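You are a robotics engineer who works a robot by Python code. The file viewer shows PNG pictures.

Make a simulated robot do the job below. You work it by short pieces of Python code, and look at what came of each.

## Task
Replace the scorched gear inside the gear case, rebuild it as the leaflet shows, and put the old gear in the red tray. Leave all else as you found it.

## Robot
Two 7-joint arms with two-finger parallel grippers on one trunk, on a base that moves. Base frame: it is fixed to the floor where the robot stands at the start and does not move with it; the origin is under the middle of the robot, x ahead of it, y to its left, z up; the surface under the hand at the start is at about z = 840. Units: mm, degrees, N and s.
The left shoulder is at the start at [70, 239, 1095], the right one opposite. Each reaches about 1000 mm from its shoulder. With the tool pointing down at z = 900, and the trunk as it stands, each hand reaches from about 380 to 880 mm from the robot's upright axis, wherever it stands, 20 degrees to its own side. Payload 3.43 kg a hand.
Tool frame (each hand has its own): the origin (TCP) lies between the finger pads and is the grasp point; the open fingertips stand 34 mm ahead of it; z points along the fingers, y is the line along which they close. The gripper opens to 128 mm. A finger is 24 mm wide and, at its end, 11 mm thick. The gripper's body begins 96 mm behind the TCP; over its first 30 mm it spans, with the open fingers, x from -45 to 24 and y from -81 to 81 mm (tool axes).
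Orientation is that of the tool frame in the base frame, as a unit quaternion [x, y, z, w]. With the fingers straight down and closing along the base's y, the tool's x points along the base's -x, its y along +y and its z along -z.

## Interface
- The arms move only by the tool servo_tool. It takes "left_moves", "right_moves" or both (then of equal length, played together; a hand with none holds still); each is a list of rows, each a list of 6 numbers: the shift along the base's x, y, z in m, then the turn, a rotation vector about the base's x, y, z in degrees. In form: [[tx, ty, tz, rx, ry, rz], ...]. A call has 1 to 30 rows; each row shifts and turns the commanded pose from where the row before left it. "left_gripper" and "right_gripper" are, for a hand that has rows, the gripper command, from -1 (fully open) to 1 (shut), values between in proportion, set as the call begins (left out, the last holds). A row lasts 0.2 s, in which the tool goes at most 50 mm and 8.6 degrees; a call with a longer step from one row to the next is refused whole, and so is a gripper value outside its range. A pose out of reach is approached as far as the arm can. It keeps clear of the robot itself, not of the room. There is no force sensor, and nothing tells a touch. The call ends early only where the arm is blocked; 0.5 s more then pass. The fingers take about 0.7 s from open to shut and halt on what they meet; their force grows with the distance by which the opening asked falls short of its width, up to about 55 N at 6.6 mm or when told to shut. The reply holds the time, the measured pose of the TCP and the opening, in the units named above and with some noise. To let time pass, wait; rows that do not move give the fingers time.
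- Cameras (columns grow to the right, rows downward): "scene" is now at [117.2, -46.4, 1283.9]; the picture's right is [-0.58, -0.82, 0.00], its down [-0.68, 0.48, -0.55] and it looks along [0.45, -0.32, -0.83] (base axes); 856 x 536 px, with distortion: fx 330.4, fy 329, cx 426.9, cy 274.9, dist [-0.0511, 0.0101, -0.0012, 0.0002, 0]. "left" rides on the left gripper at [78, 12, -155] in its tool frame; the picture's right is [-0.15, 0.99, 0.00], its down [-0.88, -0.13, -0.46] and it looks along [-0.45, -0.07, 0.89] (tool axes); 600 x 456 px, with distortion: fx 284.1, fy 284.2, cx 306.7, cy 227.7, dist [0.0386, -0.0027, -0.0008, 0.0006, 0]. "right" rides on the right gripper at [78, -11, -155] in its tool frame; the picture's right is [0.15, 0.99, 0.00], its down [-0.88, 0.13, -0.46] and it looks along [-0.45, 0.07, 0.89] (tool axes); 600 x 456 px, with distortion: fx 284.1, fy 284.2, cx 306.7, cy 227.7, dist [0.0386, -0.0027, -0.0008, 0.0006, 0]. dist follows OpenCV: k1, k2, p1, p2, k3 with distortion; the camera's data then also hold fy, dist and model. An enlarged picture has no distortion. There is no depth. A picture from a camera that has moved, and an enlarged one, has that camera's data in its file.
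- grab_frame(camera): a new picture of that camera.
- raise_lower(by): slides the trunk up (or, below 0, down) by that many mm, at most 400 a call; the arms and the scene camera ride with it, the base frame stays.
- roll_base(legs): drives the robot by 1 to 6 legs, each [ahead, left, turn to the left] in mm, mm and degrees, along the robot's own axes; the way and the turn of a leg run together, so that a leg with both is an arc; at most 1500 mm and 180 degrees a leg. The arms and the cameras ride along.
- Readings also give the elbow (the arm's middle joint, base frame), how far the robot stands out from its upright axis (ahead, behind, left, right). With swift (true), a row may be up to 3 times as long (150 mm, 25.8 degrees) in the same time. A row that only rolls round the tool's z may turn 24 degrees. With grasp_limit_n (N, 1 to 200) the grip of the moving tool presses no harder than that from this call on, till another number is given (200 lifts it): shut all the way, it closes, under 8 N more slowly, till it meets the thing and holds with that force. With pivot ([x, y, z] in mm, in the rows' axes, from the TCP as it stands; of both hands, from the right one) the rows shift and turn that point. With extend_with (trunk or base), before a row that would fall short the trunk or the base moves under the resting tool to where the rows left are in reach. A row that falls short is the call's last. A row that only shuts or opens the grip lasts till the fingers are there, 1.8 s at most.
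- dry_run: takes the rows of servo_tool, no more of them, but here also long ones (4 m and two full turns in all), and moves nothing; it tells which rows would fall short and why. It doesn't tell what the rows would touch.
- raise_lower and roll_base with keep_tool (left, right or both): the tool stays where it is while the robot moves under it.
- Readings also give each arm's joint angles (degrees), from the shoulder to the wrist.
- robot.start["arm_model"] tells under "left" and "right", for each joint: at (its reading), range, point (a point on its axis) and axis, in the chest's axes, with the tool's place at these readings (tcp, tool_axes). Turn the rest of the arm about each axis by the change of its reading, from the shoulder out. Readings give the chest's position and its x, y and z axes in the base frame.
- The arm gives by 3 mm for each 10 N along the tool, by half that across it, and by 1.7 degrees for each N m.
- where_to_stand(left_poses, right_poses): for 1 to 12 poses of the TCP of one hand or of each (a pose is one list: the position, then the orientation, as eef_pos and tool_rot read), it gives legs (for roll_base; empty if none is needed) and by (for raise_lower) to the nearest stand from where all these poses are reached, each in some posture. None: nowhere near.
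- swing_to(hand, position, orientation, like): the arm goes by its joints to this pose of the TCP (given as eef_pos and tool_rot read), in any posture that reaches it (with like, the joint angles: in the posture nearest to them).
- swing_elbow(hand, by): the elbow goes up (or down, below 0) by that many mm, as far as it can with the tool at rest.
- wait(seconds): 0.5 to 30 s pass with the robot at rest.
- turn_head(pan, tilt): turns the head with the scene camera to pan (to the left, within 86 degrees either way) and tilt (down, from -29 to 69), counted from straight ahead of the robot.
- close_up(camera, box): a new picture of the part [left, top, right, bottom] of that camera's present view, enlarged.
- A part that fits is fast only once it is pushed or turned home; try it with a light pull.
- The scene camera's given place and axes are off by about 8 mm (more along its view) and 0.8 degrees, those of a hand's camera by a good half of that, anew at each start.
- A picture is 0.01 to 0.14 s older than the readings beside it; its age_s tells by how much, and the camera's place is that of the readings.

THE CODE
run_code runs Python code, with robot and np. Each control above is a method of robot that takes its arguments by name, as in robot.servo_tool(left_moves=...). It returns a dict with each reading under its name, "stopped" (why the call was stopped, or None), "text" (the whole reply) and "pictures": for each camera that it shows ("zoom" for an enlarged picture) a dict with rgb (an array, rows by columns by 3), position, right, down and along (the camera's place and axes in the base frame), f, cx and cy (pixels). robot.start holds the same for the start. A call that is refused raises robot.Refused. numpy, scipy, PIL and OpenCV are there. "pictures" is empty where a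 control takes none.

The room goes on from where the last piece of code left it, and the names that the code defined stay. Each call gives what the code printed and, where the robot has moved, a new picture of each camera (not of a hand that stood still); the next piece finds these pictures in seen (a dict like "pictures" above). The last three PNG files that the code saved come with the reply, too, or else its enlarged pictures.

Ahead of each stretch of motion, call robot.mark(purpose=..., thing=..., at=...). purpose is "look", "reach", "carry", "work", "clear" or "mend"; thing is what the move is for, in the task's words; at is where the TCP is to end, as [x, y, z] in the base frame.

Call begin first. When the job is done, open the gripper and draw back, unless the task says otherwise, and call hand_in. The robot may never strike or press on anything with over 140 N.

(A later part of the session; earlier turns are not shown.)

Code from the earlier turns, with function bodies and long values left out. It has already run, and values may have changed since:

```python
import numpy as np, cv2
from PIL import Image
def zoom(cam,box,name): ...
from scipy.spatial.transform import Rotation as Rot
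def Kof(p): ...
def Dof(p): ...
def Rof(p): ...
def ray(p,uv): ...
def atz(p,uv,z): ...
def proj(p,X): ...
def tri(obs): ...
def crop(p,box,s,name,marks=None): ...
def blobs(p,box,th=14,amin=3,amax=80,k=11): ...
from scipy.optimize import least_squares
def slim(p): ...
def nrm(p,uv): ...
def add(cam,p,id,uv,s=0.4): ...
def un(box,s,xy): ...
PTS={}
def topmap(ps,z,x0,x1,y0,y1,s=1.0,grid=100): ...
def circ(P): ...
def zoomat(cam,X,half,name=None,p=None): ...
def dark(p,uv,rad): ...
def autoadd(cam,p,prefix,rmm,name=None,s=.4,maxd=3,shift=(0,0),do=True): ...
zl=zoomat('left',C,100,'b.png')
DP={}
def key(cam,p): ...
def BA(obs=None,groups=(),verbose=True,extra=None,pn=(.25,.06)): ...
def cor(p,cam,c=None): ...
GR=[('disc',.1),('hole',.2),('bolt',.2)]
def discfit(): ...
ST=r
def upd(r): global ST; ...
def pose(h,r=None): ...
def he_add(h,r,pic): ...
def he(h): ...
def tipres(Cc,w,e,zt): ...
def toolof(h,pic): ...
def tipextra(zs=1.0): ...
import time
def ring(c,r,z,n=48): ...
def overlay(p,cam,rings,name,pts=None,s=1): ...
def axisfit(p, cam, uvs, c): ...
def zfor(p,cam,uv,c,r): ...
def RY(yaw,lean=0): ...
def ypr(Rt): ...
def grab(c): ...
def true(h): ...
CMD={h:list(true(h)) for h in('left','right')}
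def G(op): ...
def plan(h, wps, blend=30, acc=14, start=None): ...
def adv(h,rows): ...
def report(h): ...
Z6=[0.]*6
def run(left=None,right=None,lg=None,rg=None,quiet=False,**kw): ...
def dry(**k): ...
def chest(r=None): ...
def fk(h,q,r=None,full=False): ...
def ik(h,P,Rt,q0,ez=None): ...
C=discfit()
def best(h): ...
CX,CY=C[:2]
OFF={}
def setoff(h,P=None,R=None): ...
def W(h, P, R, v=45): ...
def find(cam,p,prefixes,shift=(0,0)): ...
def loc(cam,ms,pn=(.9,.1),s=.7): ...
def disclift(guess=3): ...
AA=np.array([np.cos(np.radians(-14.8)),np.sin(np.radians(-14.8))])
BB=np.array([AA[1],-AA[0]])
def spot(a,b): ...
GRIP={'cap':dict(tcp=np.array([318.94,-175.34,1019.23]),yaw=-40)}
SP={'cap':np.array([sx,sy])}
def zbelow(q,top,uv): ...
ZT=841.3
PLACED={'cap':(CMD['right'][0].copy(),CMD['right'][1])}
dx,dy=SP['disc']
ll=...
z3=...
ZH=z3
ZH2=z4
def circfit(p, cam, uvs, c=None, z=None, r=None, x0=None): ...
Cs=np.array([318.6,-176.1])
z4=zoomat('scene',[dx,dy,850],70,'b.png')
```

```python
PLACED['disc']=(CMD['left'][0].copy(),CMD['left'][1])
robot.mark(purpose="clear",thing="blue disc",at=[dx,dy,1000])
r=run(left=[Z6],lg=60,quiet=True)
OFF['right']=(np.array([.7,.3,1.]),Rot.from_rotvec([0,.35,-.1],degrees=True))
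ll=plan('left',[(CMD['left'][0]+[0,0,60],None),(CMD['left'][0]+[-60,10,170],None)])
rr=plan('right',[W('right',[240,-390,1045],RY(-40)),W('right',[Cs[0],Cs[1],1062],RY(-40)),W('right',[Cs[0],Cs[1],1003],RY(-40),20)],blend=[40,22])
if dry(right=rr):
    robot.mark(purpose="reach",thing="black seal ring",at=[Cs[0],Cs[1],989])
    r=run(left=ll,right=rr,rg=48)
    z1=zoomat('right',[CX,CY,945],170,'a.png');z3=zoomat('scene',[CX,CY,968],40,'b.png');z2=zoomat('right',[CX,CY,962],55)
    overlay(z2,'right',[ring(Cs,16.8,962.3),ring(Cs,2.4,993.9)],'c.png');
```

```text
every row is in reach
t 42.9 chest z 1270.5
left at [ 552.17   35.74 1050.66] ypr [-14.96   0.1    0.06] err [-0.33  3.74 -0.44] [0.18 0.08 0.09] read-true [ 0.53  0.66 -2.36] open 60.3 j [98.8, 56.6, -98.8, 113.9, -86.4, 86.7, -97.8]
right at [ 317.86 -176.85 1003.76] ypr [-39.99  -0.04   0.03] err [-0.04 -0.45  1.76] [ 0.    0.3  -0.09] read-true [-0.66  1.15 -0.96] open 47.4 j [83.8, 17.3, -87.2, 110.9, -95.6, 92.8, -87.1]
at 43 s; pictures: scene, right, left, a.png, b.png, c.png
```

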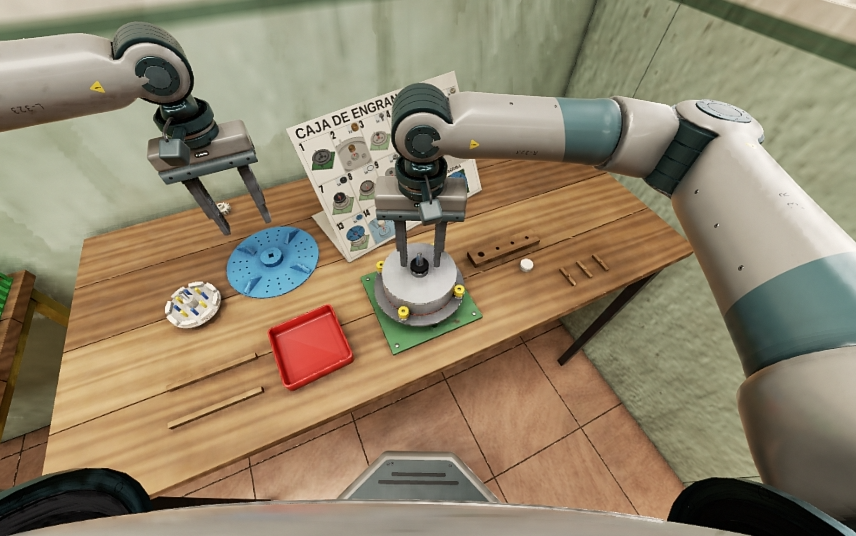

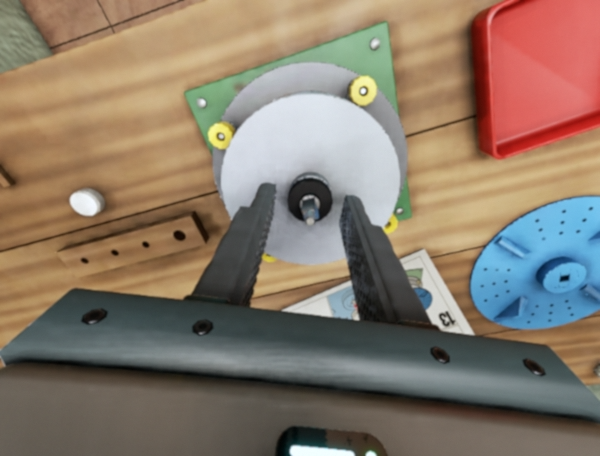

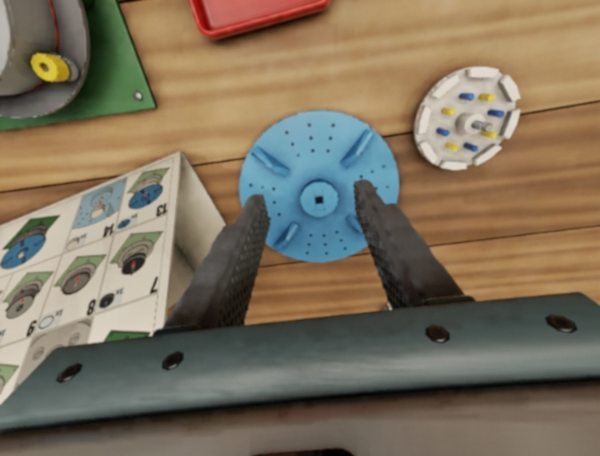

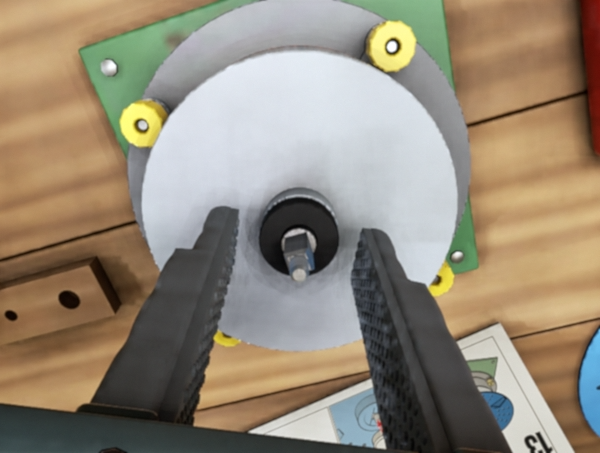

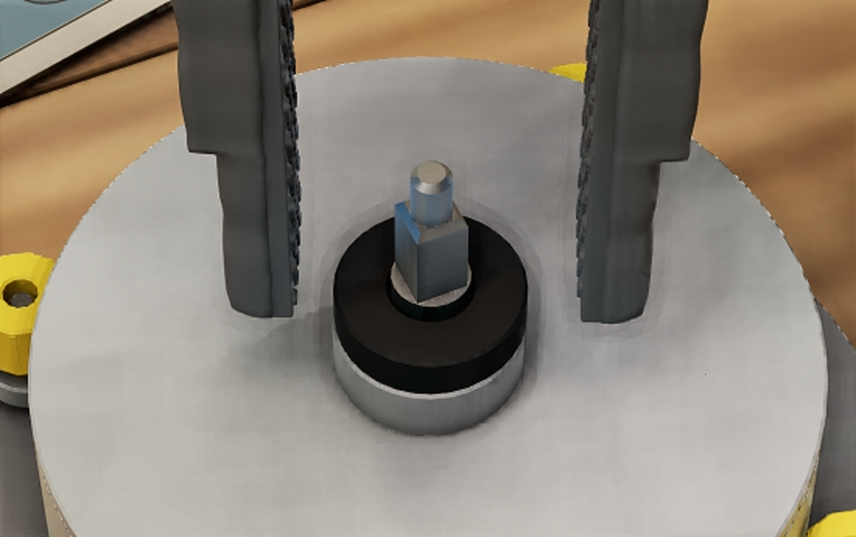

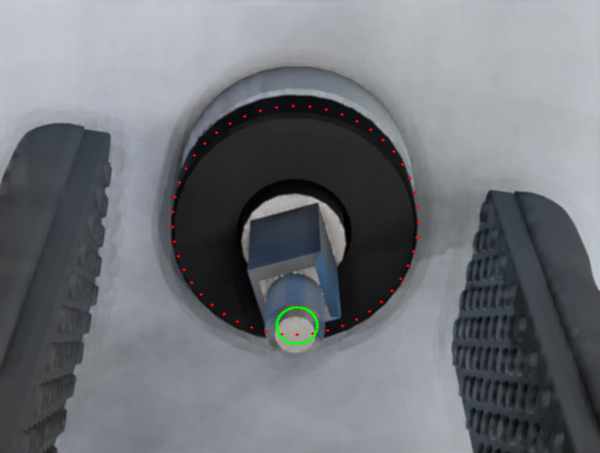

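```python
def landmark(cam,i,base):
    q=cor(base,cam);X=PTS[i];dep=(X-q['position'])@q['along']
    if dep<60: return None
    u,v=proj(q,X)[0];H,W_=base['rgb'].shape[:2]
    if not(8<u<W_-8 and 8<v<H-8): return None
    if cam!='scene' and v>(293+ (u-80)*.115 if cam=='right' else 343-(u-55)*.097)-6: return None
    z=zoomat(cam,X,50 if cam!='scene' else 71,p=base);q=cor(z,cam);uv=proj(q,X)[0]
    rm={'hole0':6.3}.get(i,3.7 if i[0]=='h' else 4.2);k=z['f']/dep;rad=rm*k
    a=cv2.GaussianBlur(z['rgb'].astype(np.float32),(0,0),1.);yy,xx=np.mgrid[:a.shape[0],:a.shape[1]];rr=np.hypot(xx-uv[0],yy-uv[1])
    an=(rr>rad+2.5*k)&(rr<rad+4.5*k)
    if an.sum()<20: return None
    if i[0]=='b':
        f=(a[...,1]-(a[...,0]+a[...,2])/2)/(a[...,1]+12);bg=np.median(f[an])
        if bg<.12: return None
        m=f<bg*.45
    else:
        f=a.mean(2);bg=np.median(f[an]);c=np.median(a[an],0)
        if c[0]<c[2]*1.25: return None
        m=f<bg*.62
    m=(m&(rr<rad*1.5+3*k)).astype(np.uint8);m=cv2.morphologyEx(m,cv2.MORPH_CLOSE,np.ones((5,5),np.uint8))
    cs,_=cv2.findContours(m,cv2.RETR_EXTERNAL,cv2.CHAIN_APPROX_NONE)
    if not cs: return None
    c=max(cs,key=cv2.contourArea);hull=cv2.convexHull(c);M=cv2.moments(hull)
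    ex=cv2.contourArea(proj(q,ring(X,rm,X[2])).astype(np.float32))
    if not(.6<M['m00']/ex<1.7) or cv2.contourArea(c)<.8*M['m00']: return None
    if np.hypot(*(c[:,0]-uv).T).max()>rad*1.5+3*k-2: return None
    m=np.array([M['m10'],M['m01']])/M['m00'];return (z,i,m)
LM=['boltA','boltB','boltC','boltD','hole0','hole1','hole2','hole3']
LOG=[]
def locate(cam,pn=(1.,.1),keep=True,extra=[]):
    base=grab(cam);DP.pop(key(cam,base),None)
    ms=[m for m in [landmark(cam,i,base) for i in LM] if m]
    print(cam,[(i,((m-proj(cor(z,cam),PTS[i])[0])*((PTS[i]-z['position'])@z['along'])/z['f']).round(1).tolist()) for z,i,m in ms])
    if ms+extra:
        loc(cam,ms+extra,pn=pn if cam!='scene' else (.4,.05),s=2.)
        if keep:
            for z,i,m in ms: add(cam,z,i,m,2.)
    if cam!='scene':
        p,Rt=best(cam);print('  tool',p,ypr(Rt),'off',p-CMD[cam][0],(Rt*CMD[cam][1].inv()).as_rotvec(degrees=True));return p,Rt
t=time.time();locate('scene');locate('right');locate('left');print(time.time()-t)
z1=zoomat('right',[CX,CY,945],170,'a.png')
```

```text
scene [('boltA', [-0.0, -0.9]), ('boltB', [0.2, -0.7]), ('boltD', [0.4, -0.2]), ('hole0', [-0.4, -0.7]), ('hole1', [-0.3, -0.6]), ('hole2', [-0.3, -0.5]), ('hole3', [-0.4, -0.4])]
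loc scene 7 [-0.    0.16 -0.1  -0.03  0.01  0.01] med res 0.27
right [('boltA', [-0.6, -0.0]), ('boltB', [-1.7, 0.2]), ('boltD', [-1.2, -0.2]), ('hole0', [-0.8, 0.5]), ('hole1', [-1.0, 0.4]), ('hole2', [-1.1, 0.5]), ('hole3', [-1.2, 0.4])]
loc right 7 [ 0.65 -0.33  0.26 -0.03  0.04  0.06] med res 0.18
  tool [ 318.17 -176.15 1003.41] [-40.03  -0.06   0.1 ] off [0.27 0.25 1.41] [ 0.04  0.24 -0.13]
left [('boltD', [-0.5, -1.1])]
loc left 1 [ 0.12  0.53  0.3  -0.04  0.02 -0.01] med res 0.12
  tool [ 552.89   35.61 1050.68] [-14.94   0.06   0.06] off [ 0.39  3.61 -0.42] [0.18 0.04 0.11]
22.448563814163208
at 43 s; pictures: a.png
```

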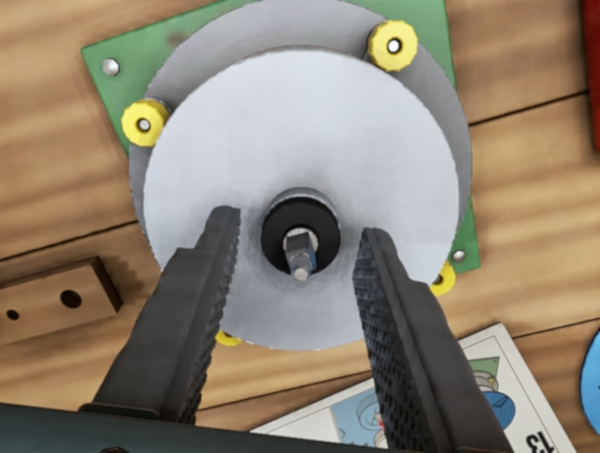

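```python
ex=tipextra(.5);SD=BA(groups=GR,extra=ex,pn=(.7,.1));C=discfit()
NA={'A':120.2,'B':210.2,'C':300.2,'D':30.2}
def polar(r,a): return C[:2]+r*np.array([np.cos(np.radians(a)),np.sin(np.radians(a))])
ZN={}
for n in 'AB':
    for cam in('scene','right'): ZN[n,cam]=zoomat(cam,[*polar(82,NA[n]),912],50 if cam=='right' else 40)
ZN['D','scene']=zoomat('scene',[*polar(82,NA['D']),912],40);ZN['D','left']=zoomat('left',[*polar(82,NA['D']),912],50)
def cen(z,w=300,h=300):
    a=z['rgb'];H,W_=a.shape[:2];return a[H//2-h//2:H//2+h//2,W_//2-w//2:W_//2+w//2]
Image.fromarray(np.vstack([np.hstack([cen(ZN[n,'scene']) for n in 'ABD']),np.hstack([cen(ZN['A','right']),cen(ZN['B','right']),cen(ZN['D','left'])])])).save('a.png')
Image.fromarray(ZN['D','left']['rgb']).save('b.png')
```

```text
scene [ 4.16  4.83  8.47 -0.66  0.57 -0.93] +- [0.59 0.64 0.63 0.06 0.06 0.06]
left [-2.26  0.75  6.62 -0.06 -0.06  0.02] +- [0.35 0.42 0.76 0.09 0.08 0.07]
right [-1.21 -0.83 -0.18 -0.35 -0.05 -0.41] +- [0.31 0.39 0.73 0.08 0.07 0.06]
rms 0.45 [('right', 'spare', 3.2), ('left', 'disc10', 1.8), ('left', 'hole0', 1.7), ('scene', 'spare', 1.6), ('right', 'boltC', 1.6)]
pose deltas rms [0.34 0.55 0.26 0.06 0.05 0.03]
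(array([ 319.23, -175.79]), np.float64(89.9559260122537), np.float64(0.0257612184146123)) (array([ 319.3 , -175.79]), np.float64(59.954033056395716), np.float64(0.07733164772718767)) 968.9795971299642
at 43 s; pictures: a.png, b.png
```

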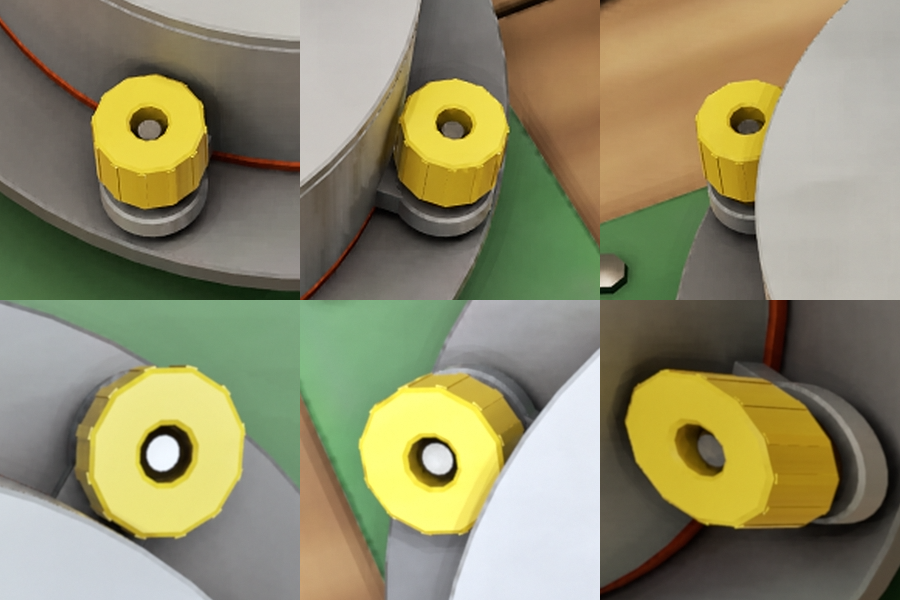

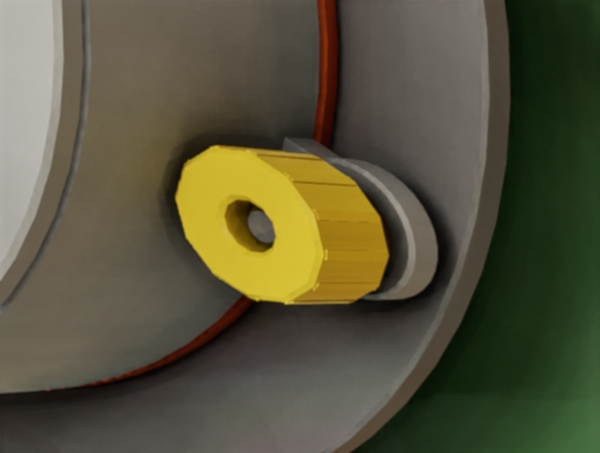

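```python
def sc(u): return (u[0]+278,u[1]+118)
def hc(u): return (u[0]+150,u[1]+76)
for n,c2,a,b,a2,b2 in [('A','right',(148,123),hc((166,154)),(149,130),hc((163,153))),('B','right',(154,123),hc((132,156)),(153,130),hc((138,158))),('D','left',(148,121),(250,223),(150,127),(262,226))]:
    X,e=tri([(cor(ZN[n,'scene'],'scene'),sc(a)),(cor(ZN[n,c2],c2),b)]);X2,e2=tri([(cor(ZN[n,'scene'],'scene'),sc(a2)),(cor(ZN[n,c2],c2),b2)])
    d=X[:2]-C[:2];print(n,X,np.round(e,2),np.linalg.norm(d),np.degrees(np.arctan2(d[1],d[0])),'stud',X2)
XA=tri([(cor(ZN['A','scene'],'scene'),sc((148,123))),(cor(ZN['A','right'],'right'),hc((166,154)))])[0]
circfit(ZN['A','right'],'right',[hc(u) for u in[(88,148),(245,150),(166,78),(166,238)]],z=XA[2])
circfit(ZN['A','right'],'right',[hc(u) for u in[(139,154),(194,154),(166,126),(166,183)]],z=XA[2])
print([zfor(ZN['A','scene'],'scene',sc(u),XA,r_) for u,r_ in[((152,207),10.3),((153,226),10.3),((154,237),10.3)]])
robot.mark(purpose="reach",thing="black seal ring",at=[Cs[0],Cs[1],989])
setoff('right')
r=run(right=plan('right',[W('right',[Cs[0]+.3,Cs[1],989],RY(-40),10)]))
robot.mark(purpose="work",thing="black seal ring",at=[Cs[0],Cs[1],997])
r=run(right=[Z6],rg=0)
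GRIP['seal']=dict(cmd=(CMD['right'][0].copy(),CMD['right'][1]),img=zoomat('right',[CX,CY,962],55,'c.png'))
r=run(right=[[0,0,.002,0,0,0],[0,0,.003,0,0,0],[0,0,.003,0,0,0]])
z3=zoomat('scene',[CX,CY,968],40,'b.png');z2=zoomat('right',[CX,CY,970],55,'a.png')
```

```text
A [ 278.39 -104.75  921.05] [0.21 0.21] 81.94034581873915 119.89878136884361 stud [ 278.34 -104.75  918.67]
B [ 247.83 -216.35  922.07] [0.12 0.12] 82.12011602499537 -150.40147412554995 stud [ 248.42 -217.16  918.19]
D [ 390.01 -134.64  920.73] [0.28 0.28] 81.86897756989863 30.16985564629192 stud [ 390.2  -134.98  918.4 ]
c [ 279.05 -104.93] z 921.05 r 9.45 res 0.43
c [ 278.64 -104.61] z 921.05 r 3.32 res 0.10
[np.float64(909.6759431308595), np.float64(902.5854244558686), np.float64(898.4082863989697)]
off right [0.15 0.07 1.54] [ 0.02  0.27 -0.1 ]
t 43.7 chest z 1270.5
right at [ 319.58 -175.24  987.67] ypr [-39.97  -0.11   0.13] err [0.83 0.93 0.22] [ 0.06  0.11 -0.07] read-true [-1.38 -1.46 -1.07] open 47.4 j [82.6, 17.2, -88.1, 110.5, -97.1, 92.0, -87.3]
t 44.2 chest z 1270.5
right at [ 319.69 -175.13  987.78] ypr [-39.97  -0.05   0.09] err [0.93 1.04 0.33] [ 0.06  0.18 -0.07] read-true [-1.49 -1.47 -1.18] open 32.5 j [82.6, 17.2, -88.1, 110.4, -97.1, 92.0, -87.4]
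t 45.2 chest z 1270.4
right at [ 319.52 -176.78  996.33] ypr [-39.97   0.     0.17] err [ 0.77 -0.61  0.87] [ 0.16  0.17 -0.07] read-true [-1.02  0.08 -2.53] open 32.5 j [83.1, 17.2, -87.6, 110.4, -96.2, 92.4, -87.5]
at 45 s; pictures: scene, right, c.png, b.png, a.png
```

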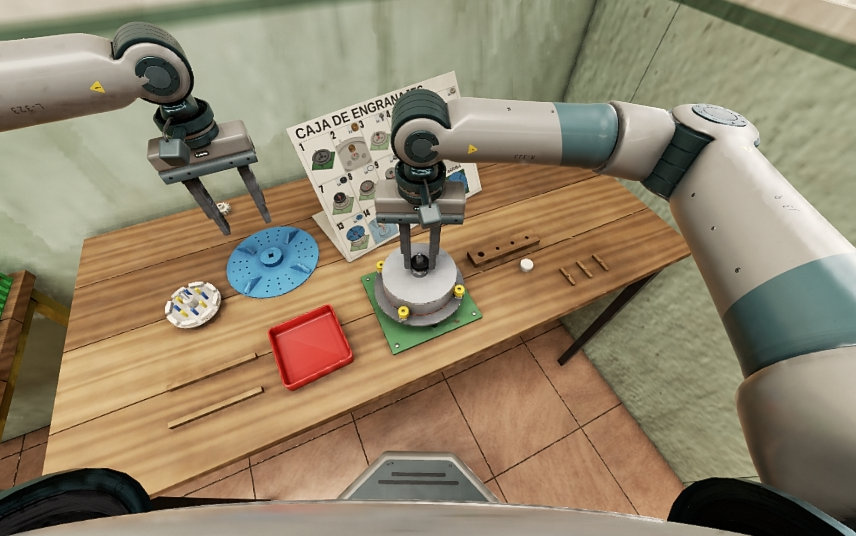

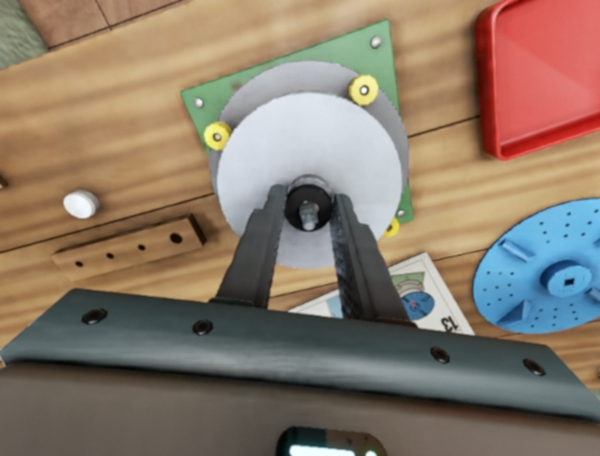

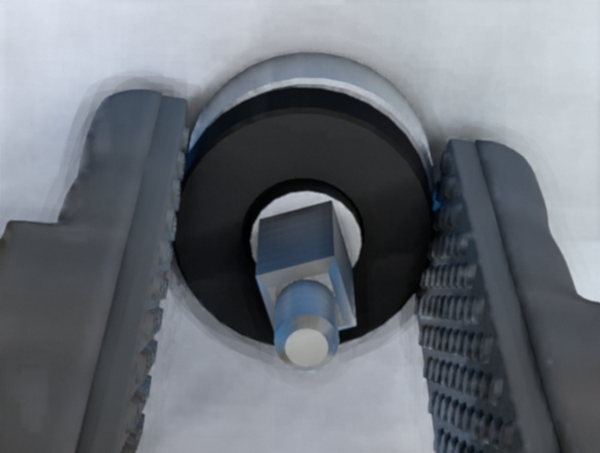

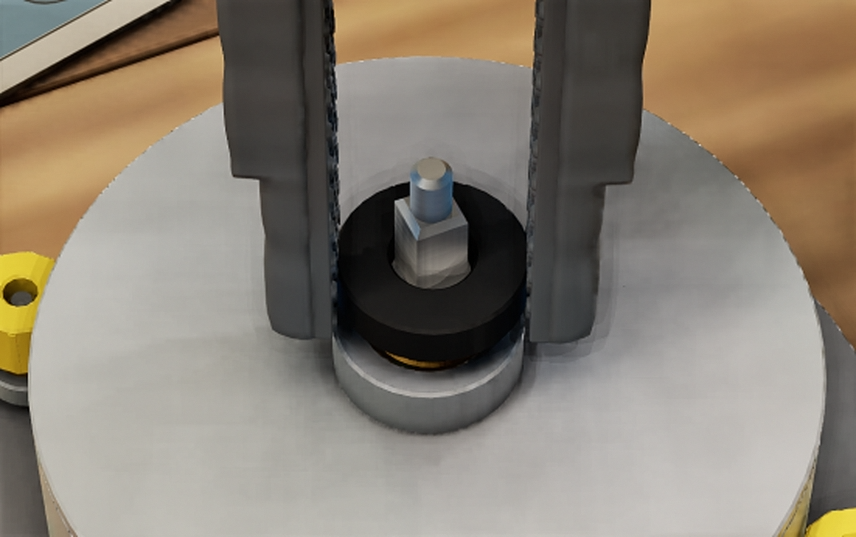

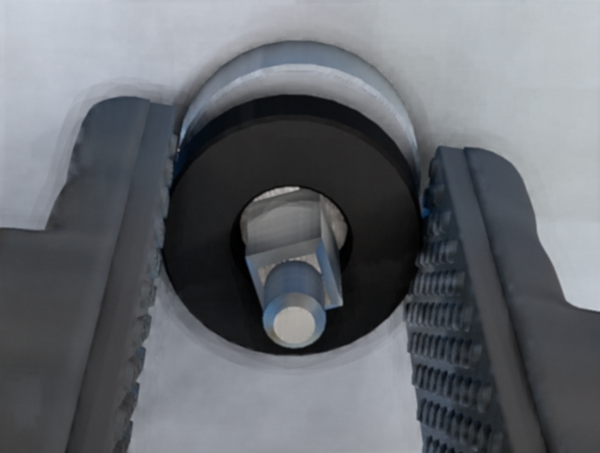

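```python
OFF['right']=(np.array([.5,.2,.9]),Rot.from_rotvec([0.05,.25,-.1],degrees=True))
sx,sy=SP['seal']=spot(-25,196)
rr=plan('right',[(CMD['right'][0]+[0,0,52],None,16),W('right',[sx+15,sy+40,1035],RY(-40)),W('right',[sx,sy,950],RY(-40)),W('right',[sx,sy,884],RY(-40),25),W('right',[sx,sy,877],RY(-40),4)],blend=[10,50,30,2])
if dry(right=rr):
    robot.mark(purpose="carry",thing="black seal ring",at=[sx,sy,877])
    r=run(right=rr)
    z3=zoomat('scene',[CX,CY,960],30,'a.png');z4=zoomat('scene',[sx,sy,850],40,'b.png')
ZB=z3
for n,ps in [('A',-60),('B',30),('B',-150),('C',-60),('D',30),('D',-150)]:
    q,e=ik('right',[*polar(86,NA[n]),944.5],RY(ps),np.array([83,17,-88,110,-97,92,-87-(ps+40)]),1215);print(n,ps,q.round(0),round(e,1))
```

```text
every row is in reach
t 48.5 chest z 1270.7
right at [ 245.11 -359.03  876.48] ypr [-39.95  -0.05   0.03] err [0.61 0.07 0.38] [ 0.04  0.19 -0.05] read-true [-0.01 -0.97 -1.48] open 32.5 j [72.9, 38.5, -90.7, 105.3, -106.2, 82.4, -112.4]
A -60 [  83.   12.  -98.  118. -101.   85.  -53.] 0.0
B 30 [  82.   28.  -96.  120. -101.   85. -158.] 0.0
B -150 [  82.   28.  -96.  120. -101.   85.   22.] 0.0
C -60 [ 82.  19. -93.  96. -98.  85. -83.] 0.0
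D 30 [  83.    6.  -95.   94.  -98.   85. -161.] 0.0
D -150 [ 83.   6. -95.  94. -98.  85.  19.] 0.0
at 48 s; pictures: scene, right, a.png, b.png
```

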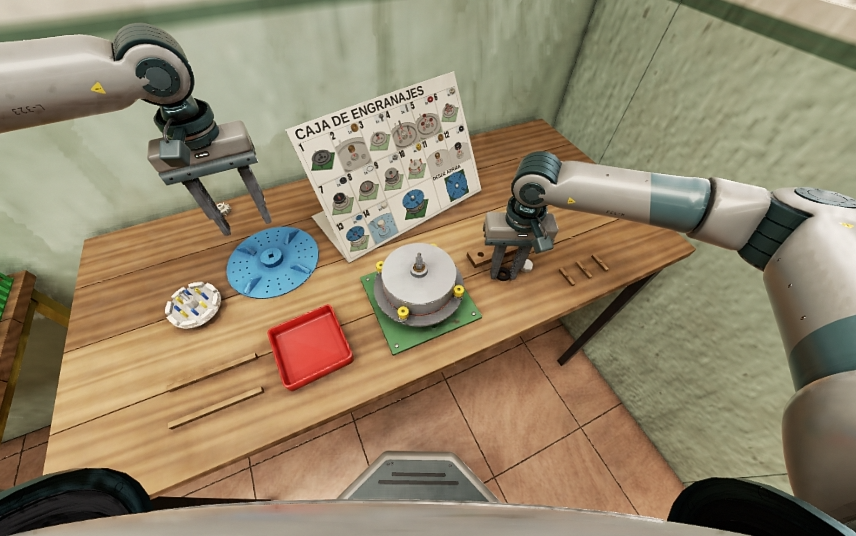

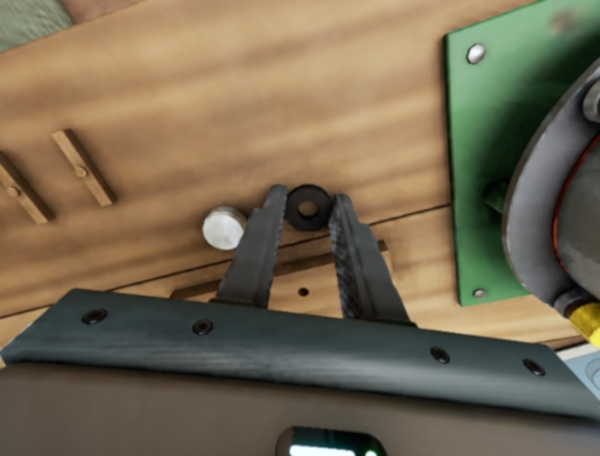

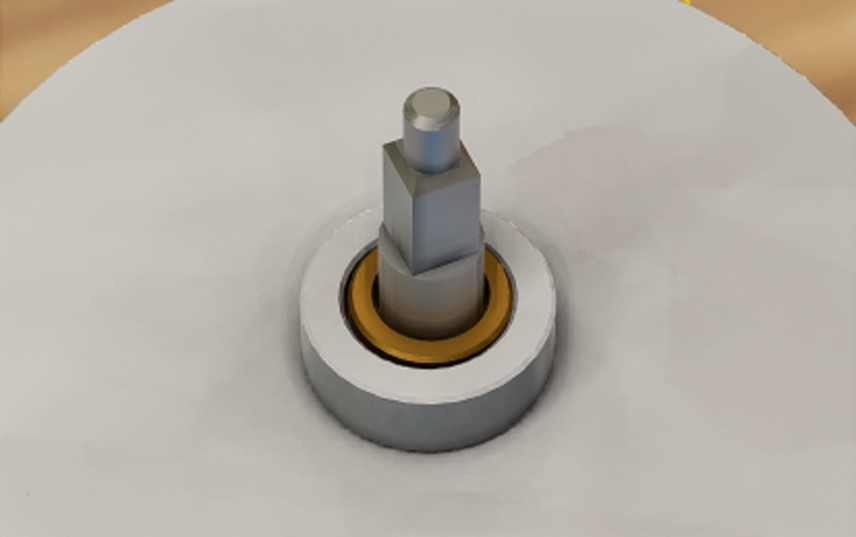

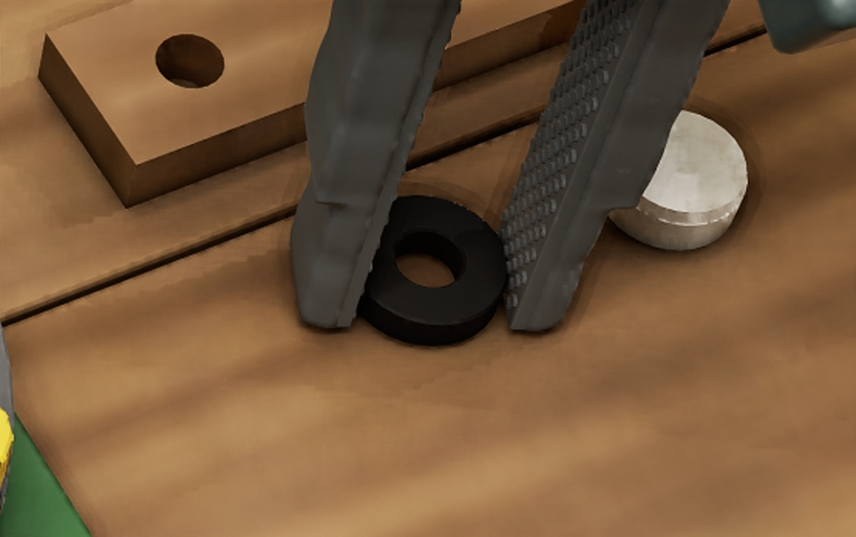

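```python
S=grab('scene');q=cor(S,'scene')
for u in[(350,407),(500,336),(660,264)]:
    d=atz(q,u,ZT)[:2]-C[:2];print('edge a,b',d@AA,d@BB)
NA={'A':119.95,'B':209.95,'C':299.95,'D':29.95};NY={'A':-60,'C':-60,'B':30,'D':30}
NP={n:polar(82,NA[n]) for n in NA};NT={n:polar(86,NA[n]) for n in NA}
PLACED['seal']=(CMD['right'][0].copy(),CMD['right'][1])
robot.mark(purpose="clear",thing="black seal ring",at=[sx,sy,950])
r=run(right=[Z6],rg=44,quiet=True)
OFF['right']=(np.array([.4,.2,1.2]),Rot.from_rotvec([0.05,.25,-.1],degrees=True))
n='A'
rr=plan('right',[(CMD['right'][0]+[0,0,125],None),W('right',[245,-180,1015],RY(-53)),W('right',[*NT[n],1005],RY(-60)),W('right',[*NT[n],966],RY(-60),20)],blend=[45,40,18])
if dry(right=rr):
    robot.mark(purpose="reach",thing="yellow nut",at=[*NT[n],944.5])
    r=run(right=rr[:3],quiet=True) if False else None
    r=run(right=rr)
    p,Rt=locate('right')
    z2=zoomat('right',[*NP[n],921],55);overlay(z2,'right',[ring(NP[n],9.5,921),ring(NP[n],3.3,921)],'a.png')
    z3=zoomat('scene',[*NP[n],925],45,'b.png')
```

```text
edge a,b -156.28194988870635 -205.2557696806889
edge a,b -149.66460113949685 111.84571166431971
edge a,b -154.5527979329028 568.5280861931725
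every row is in reach
t 52.1 chest z 1265.0
right at [276.29 -99.83 965.3 ] ypr [-59.81   0.17   0.17] err [0.39 1.65 0.5 ] [0.28 0.19 0.09] read-true [ 0.21 -1.67 -0.8 ] open 43.3 j [79.3, 12.3, -89.5, 119.7, -100.2, 93.4, -53.5]
right [('boltA', [0.2, -1.5]), ('boltB', [-0.1, -1.4]), ('boltD', [0.3, -1.4])]
loc right 3 [-0.15  1.09  0.37 -0.05  0.    0.  ] med res 0.13
  tool [ 276.97 -100.92  965.54] [-59.81   0.12   0.18] off [1.08 0.55 0.74] [0.25 0.15 0.09]
at 52 s; pictures: scene, right, a.png, b.png
```

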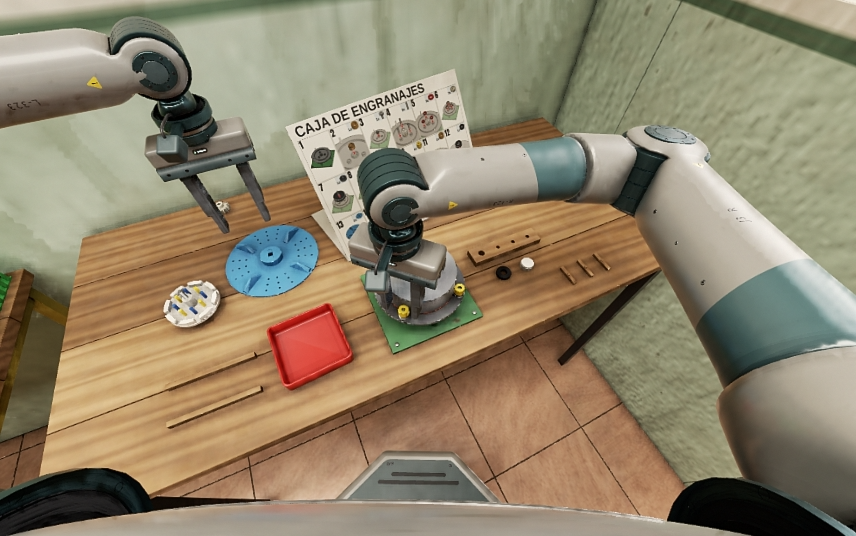

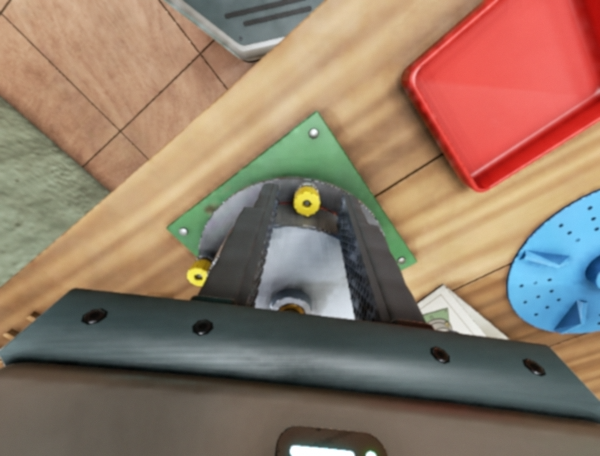

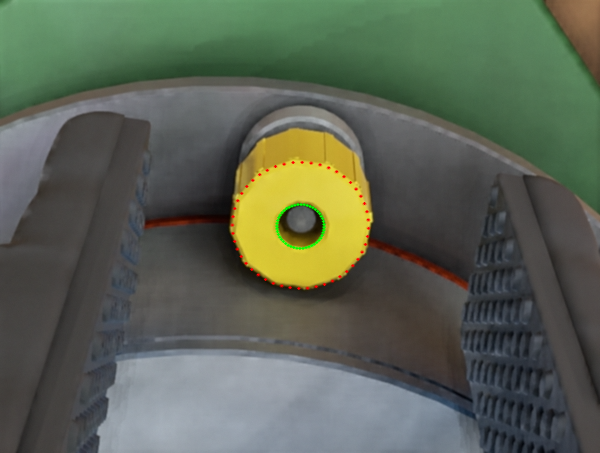

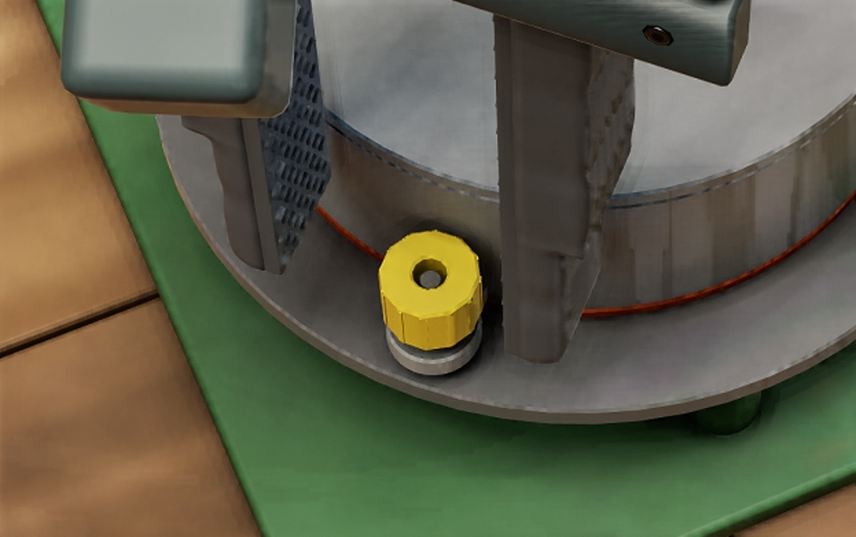

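```python
setoff('right')
robot.mark(purpose="reach",thing="yellow nut",at=[*NT[n],944])
r=run(right=plan('right',[W('right',[*NT[n],944],RY(-60),10)]),rg=32)
robot.mark(purpose="work",thing="yellow nut",at=[*NT[n],950])
r=run(right=[Z6],rg=0)
p,Rt=locate('right')
GRIP[n]=dict(tcp=p,R=Rt,cmd=(CMD['right'][0].copy(),CMD['right'][1]),img=zoomat('right',[*NP[n],921],50,'c.png'))
r=run(right=[[0,0,.002,0,0,0],[0,0,.002,0,0,0],[0,0,.002,0,0,0]])
z3=zoomat('scene',[*NP[n],915],35,'b.png');z2=zoomat('right',[*NP[n],921],50,'a.png')
```

```text
off right [1.08 0.55 0.74] [0.25 0.15 0.09]
t 53.0 chest z 1265.0
right at [ 277.13 -102.55  944.51] ypr [-59.85  -0.4   -0.17] err [ 1.91 -0.72  1.25] [-0.18  0.1   0.24] read-true [-0.83  0.85  0.09] open 32.3 j [77.8, 12.1, -91.4, 119.0, -102.8, 92.8, -53.8]
t 53.6 chest z 1265.0
right at [ 276.44 -101.35  944.37] ypr [-59.79  -0.43  -0.08] err [1.23 0.48 1.11] [-0.17  0.01  0.3 ] read-true [ 0.16 -0.15  0.03] open 18.1 j [77.7, 12.3, -91.3, 119.1, -102.9, 92.7, -53.8]
right [('boltA', [-0.1, 0.1]), ('boltB', [-0.3, 0.1]), ('boltD', [-0.2, -0.1])]
loc right 3 [ 0.09 -0.05  0.05 -0.    0.02  0.01] med res 0.15
  tool [ 276.55 -101.24  944.31] [-59.79  -0.43  -0.06] off [1.33 0.59 1.05] [-0.15 -0.01  0.3 ]
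t 54.4 chest z 1264.8
right at [ 276.42 -101.32  944.45] ypr [-59.79  -0.41  -0.08] err [ 1.21  0.51 -4.81] [-0.15  0.01  0.3 ] read-true [ 0.18 -0.18 -0.05] open 18.1 j [77.8, 12.3, -91.3, 119.4, -102.9, 92.7, -53.6]
at 54 s; pictures: scene, right, c.png, b.png, a.png
```

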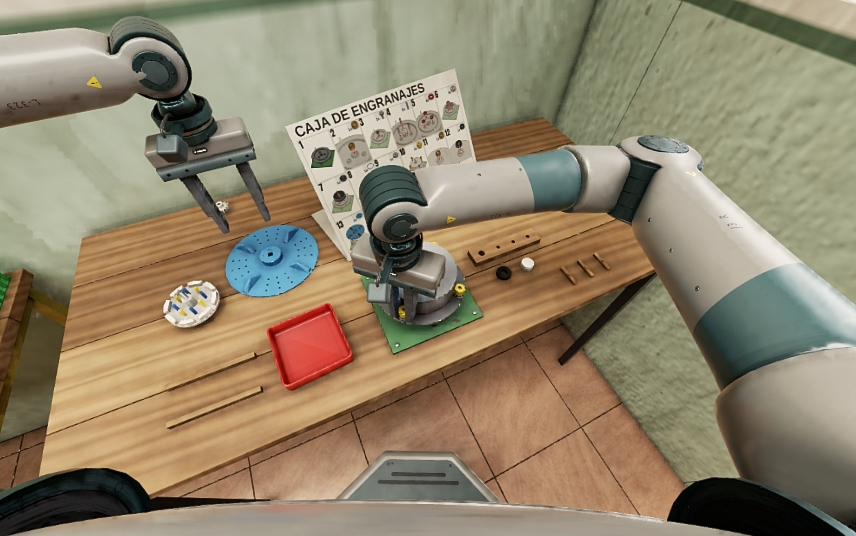

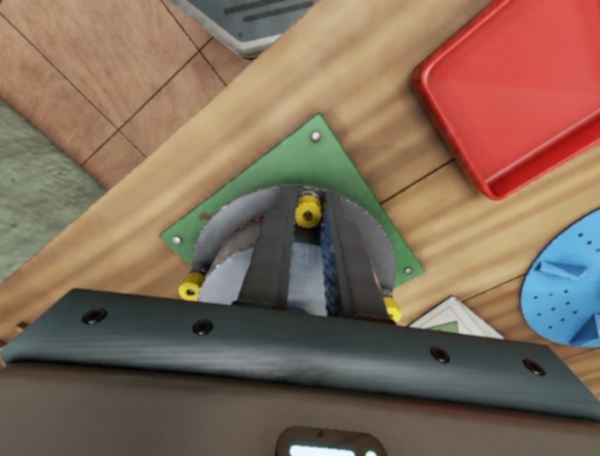

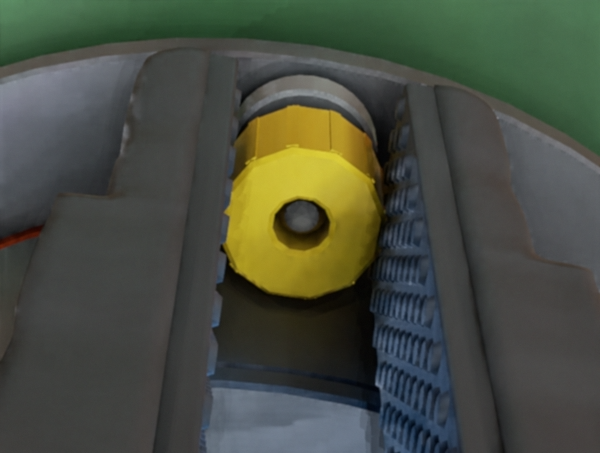

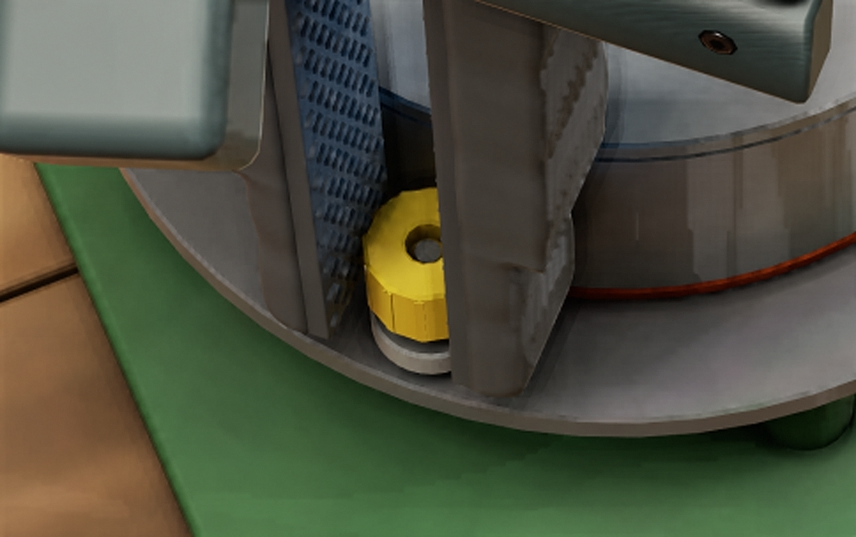

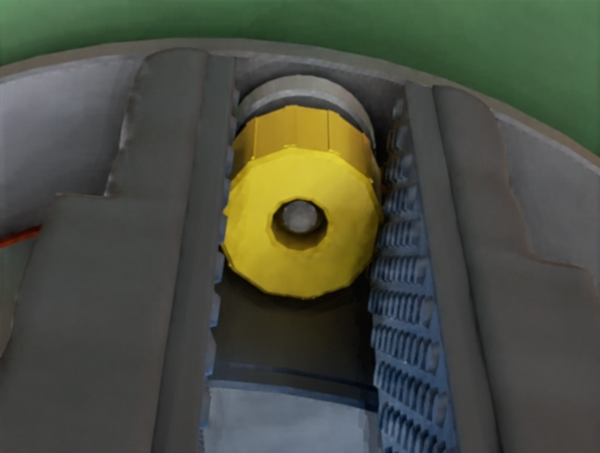

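```python
robot.mark(purpose="work",thing="yellow nut",at=[*NT[n],954])
r=run(right=[[0,0,.002,0,0,0],[0,0,.002,0,0,0]])
z3=zoomat('scene',[*NP[n],915],35,'b.png');z2=zoomat('right',[*NP[n],921],50,'a.png')
```

```text
t 55.0 chest z 1264.8
right at [ 276.56 -101.4   944.41] ypr [-59.8   -0.31  -0.09] err [ 1.34  0.43 -8.85] [-0.07  0.07  0.29] read-true [ 0.14 -0.2   0.09] open 18.1 j [77.8, 12.3, -91.3, 119.4, -102.8, 92.7, -53.6]
at 55 s; pictures: scene, b.png, a.png
```

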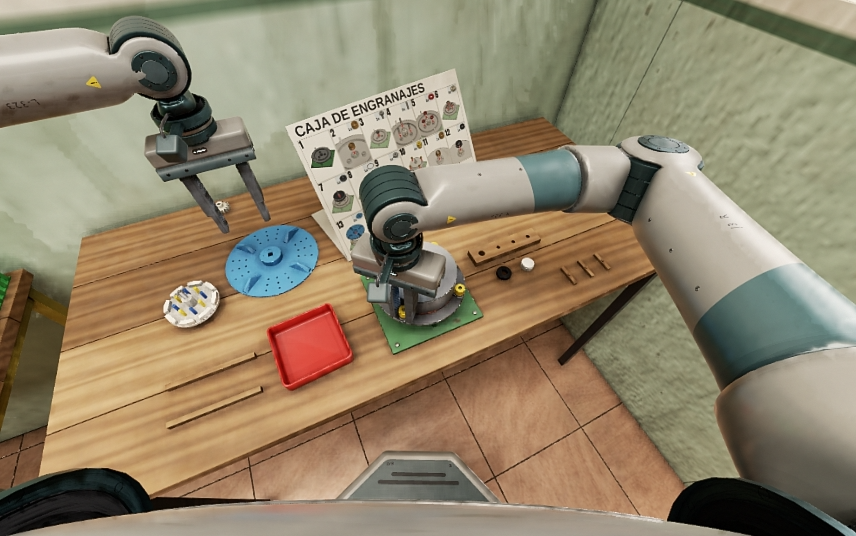

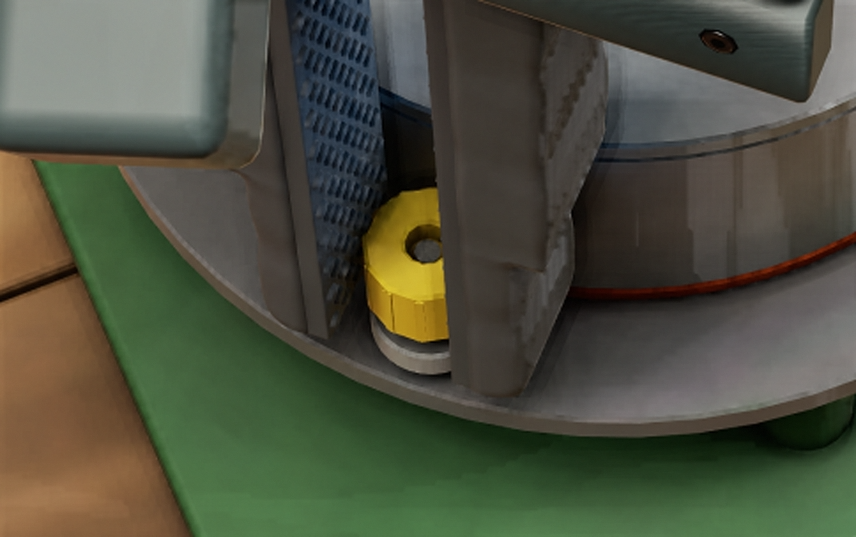

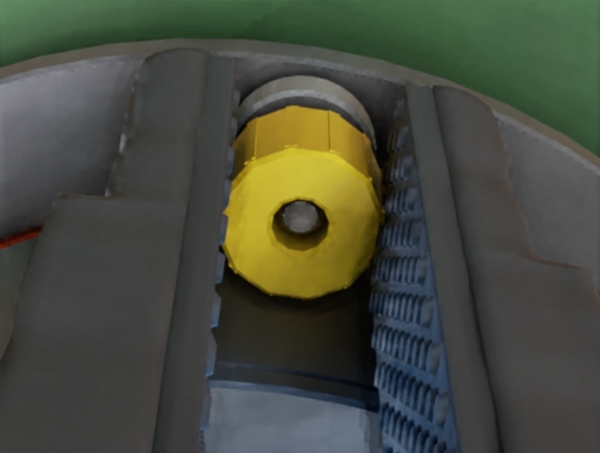

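```python
HIST=[]
def upd(r):
    global ST
    ST=r;HIST.append({k:v for k,v in r.items() if k not in('pictures',)});return r
def flex(r=None):
    r=r or ST;print('chest',r['chest position'],r['chest axes'][2],'scene cam',grab('scene')['position'],'elbow',r['right_elbow'],'left',r['left_eef_pos'])
print(ST['text']);flex()
r=run(right=[[0,0,-.004,0,0,0]]);flex()
```

```text
time: 55.0
left_eef_pos: [552.8, 36.8, 1048.5]
left_tool_rot: [0.131, 0.991, 0.001, 0.0]
left_opening: 60.3
left_joint angles: [99.3, 56.6, -98.6, 114.0, -85.9, 87.2, -97.8]
left_elbow: [558.9, 378.8, 1303.6]
right_eef_pos: [276.7, -101.6, 944.5]
right_tool_rot: [0.499, 0.867, -0.001, 0.002]
right_opening: 18.1
right_joint angles: [77.8, 12.3, -91.3, 119.4, -102.8, 92.7, -53.6]
right_elbow: [104.3, -395.1, 1178.7]
right joints allow a turn about the tool's z of: [230.0, -120.0]
trunk travel left (down, up): [-745.0, 195.0]
robot x, y, heading: [-69.1, 146.5, -40.4]
stands out: [602.0, 299.0, 658.0, 363.0]
chest position: [-64.2, 144.9, 1264.8]
chest axes: [[0.7619, -0.6476, -0.0055], [0.6476, 0.7619, -0.002], [0.0055, -0.002, 1.0]]
head pan, tilt: [0.1, 53.9]
chest [-64.2, 144.9, 1264.8] [0.0055, -0.002, 1.0] scene cam [  36.3   61.2 1457.3] elbow [104.3, -395.1, 1178.7] left [552.8, 36.8, 1048.5]
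t 55.5 chest z 1265.2
right at [ 276.23 -101.92  945.28] ypr [-59.76  -0.2    0.04] err [ 1.02 -0.09 -3.99] [0.1  0.02 0.33] read-true [ 0.37  0.32 -0.78] open 18.1 j [77.7, 12.3, -91.3, 119.4, -102.8, 92.6, -53.6]
chest [-64.2, 144.8, 1265.2] [0.0054, -0.0021, 1.0] scene cam [  36.2   61.1 1457.7] elbow [104.3, -395.1, 1178.7] left [552.6, 36.8, 1048.9]
at 56 s; pictures: scene
```

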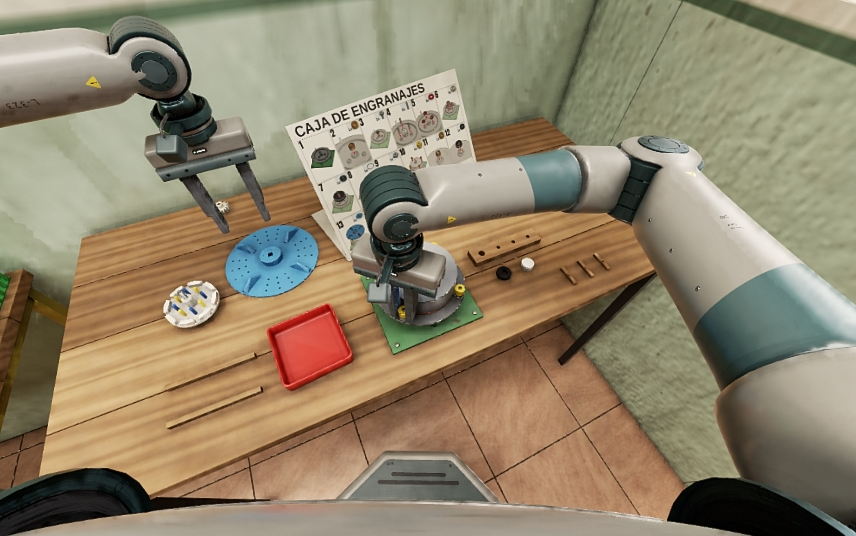

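```python
CMD['right']=[GRIP['A']['cmd'][0].copy(),GRIP['A']['cmd'][1]]
robot.mark(purpose="work",thing="yellow nut",at=[*NT[n],954])
r=run(right=[[0,0,.0025,0,0,0]]*4);flex()
z3=zoomat('scene',[*NP[n],915],35,'b.png');z2=zoomat('right',[*NP[n],921],50,'a.png')
```

```text
t 56.6 chest z 1264.9
right at [ 275.52 -102.04  945.11] ypr [-59.76   0.14  -0.03] err [ 0.3  -0.21 -8.15] [0.35 0.25 0.33] read-true [ 1.18  0.34 -0.51] open 18.1 j [77.8, 12.4, -91.1, 119.5, -102.5, 92.6, -53.6]
chest [-62.4, 144.4, 1264.9] [0.0066, -0.0026, 1.0] scene cam [  37.9   60.4 1456.9] elbow [104.3, -395.1, 1178.7] left [553.3, 35.6, 1048.1]
at 57 s; pictures: scene, b.png, a.png
```

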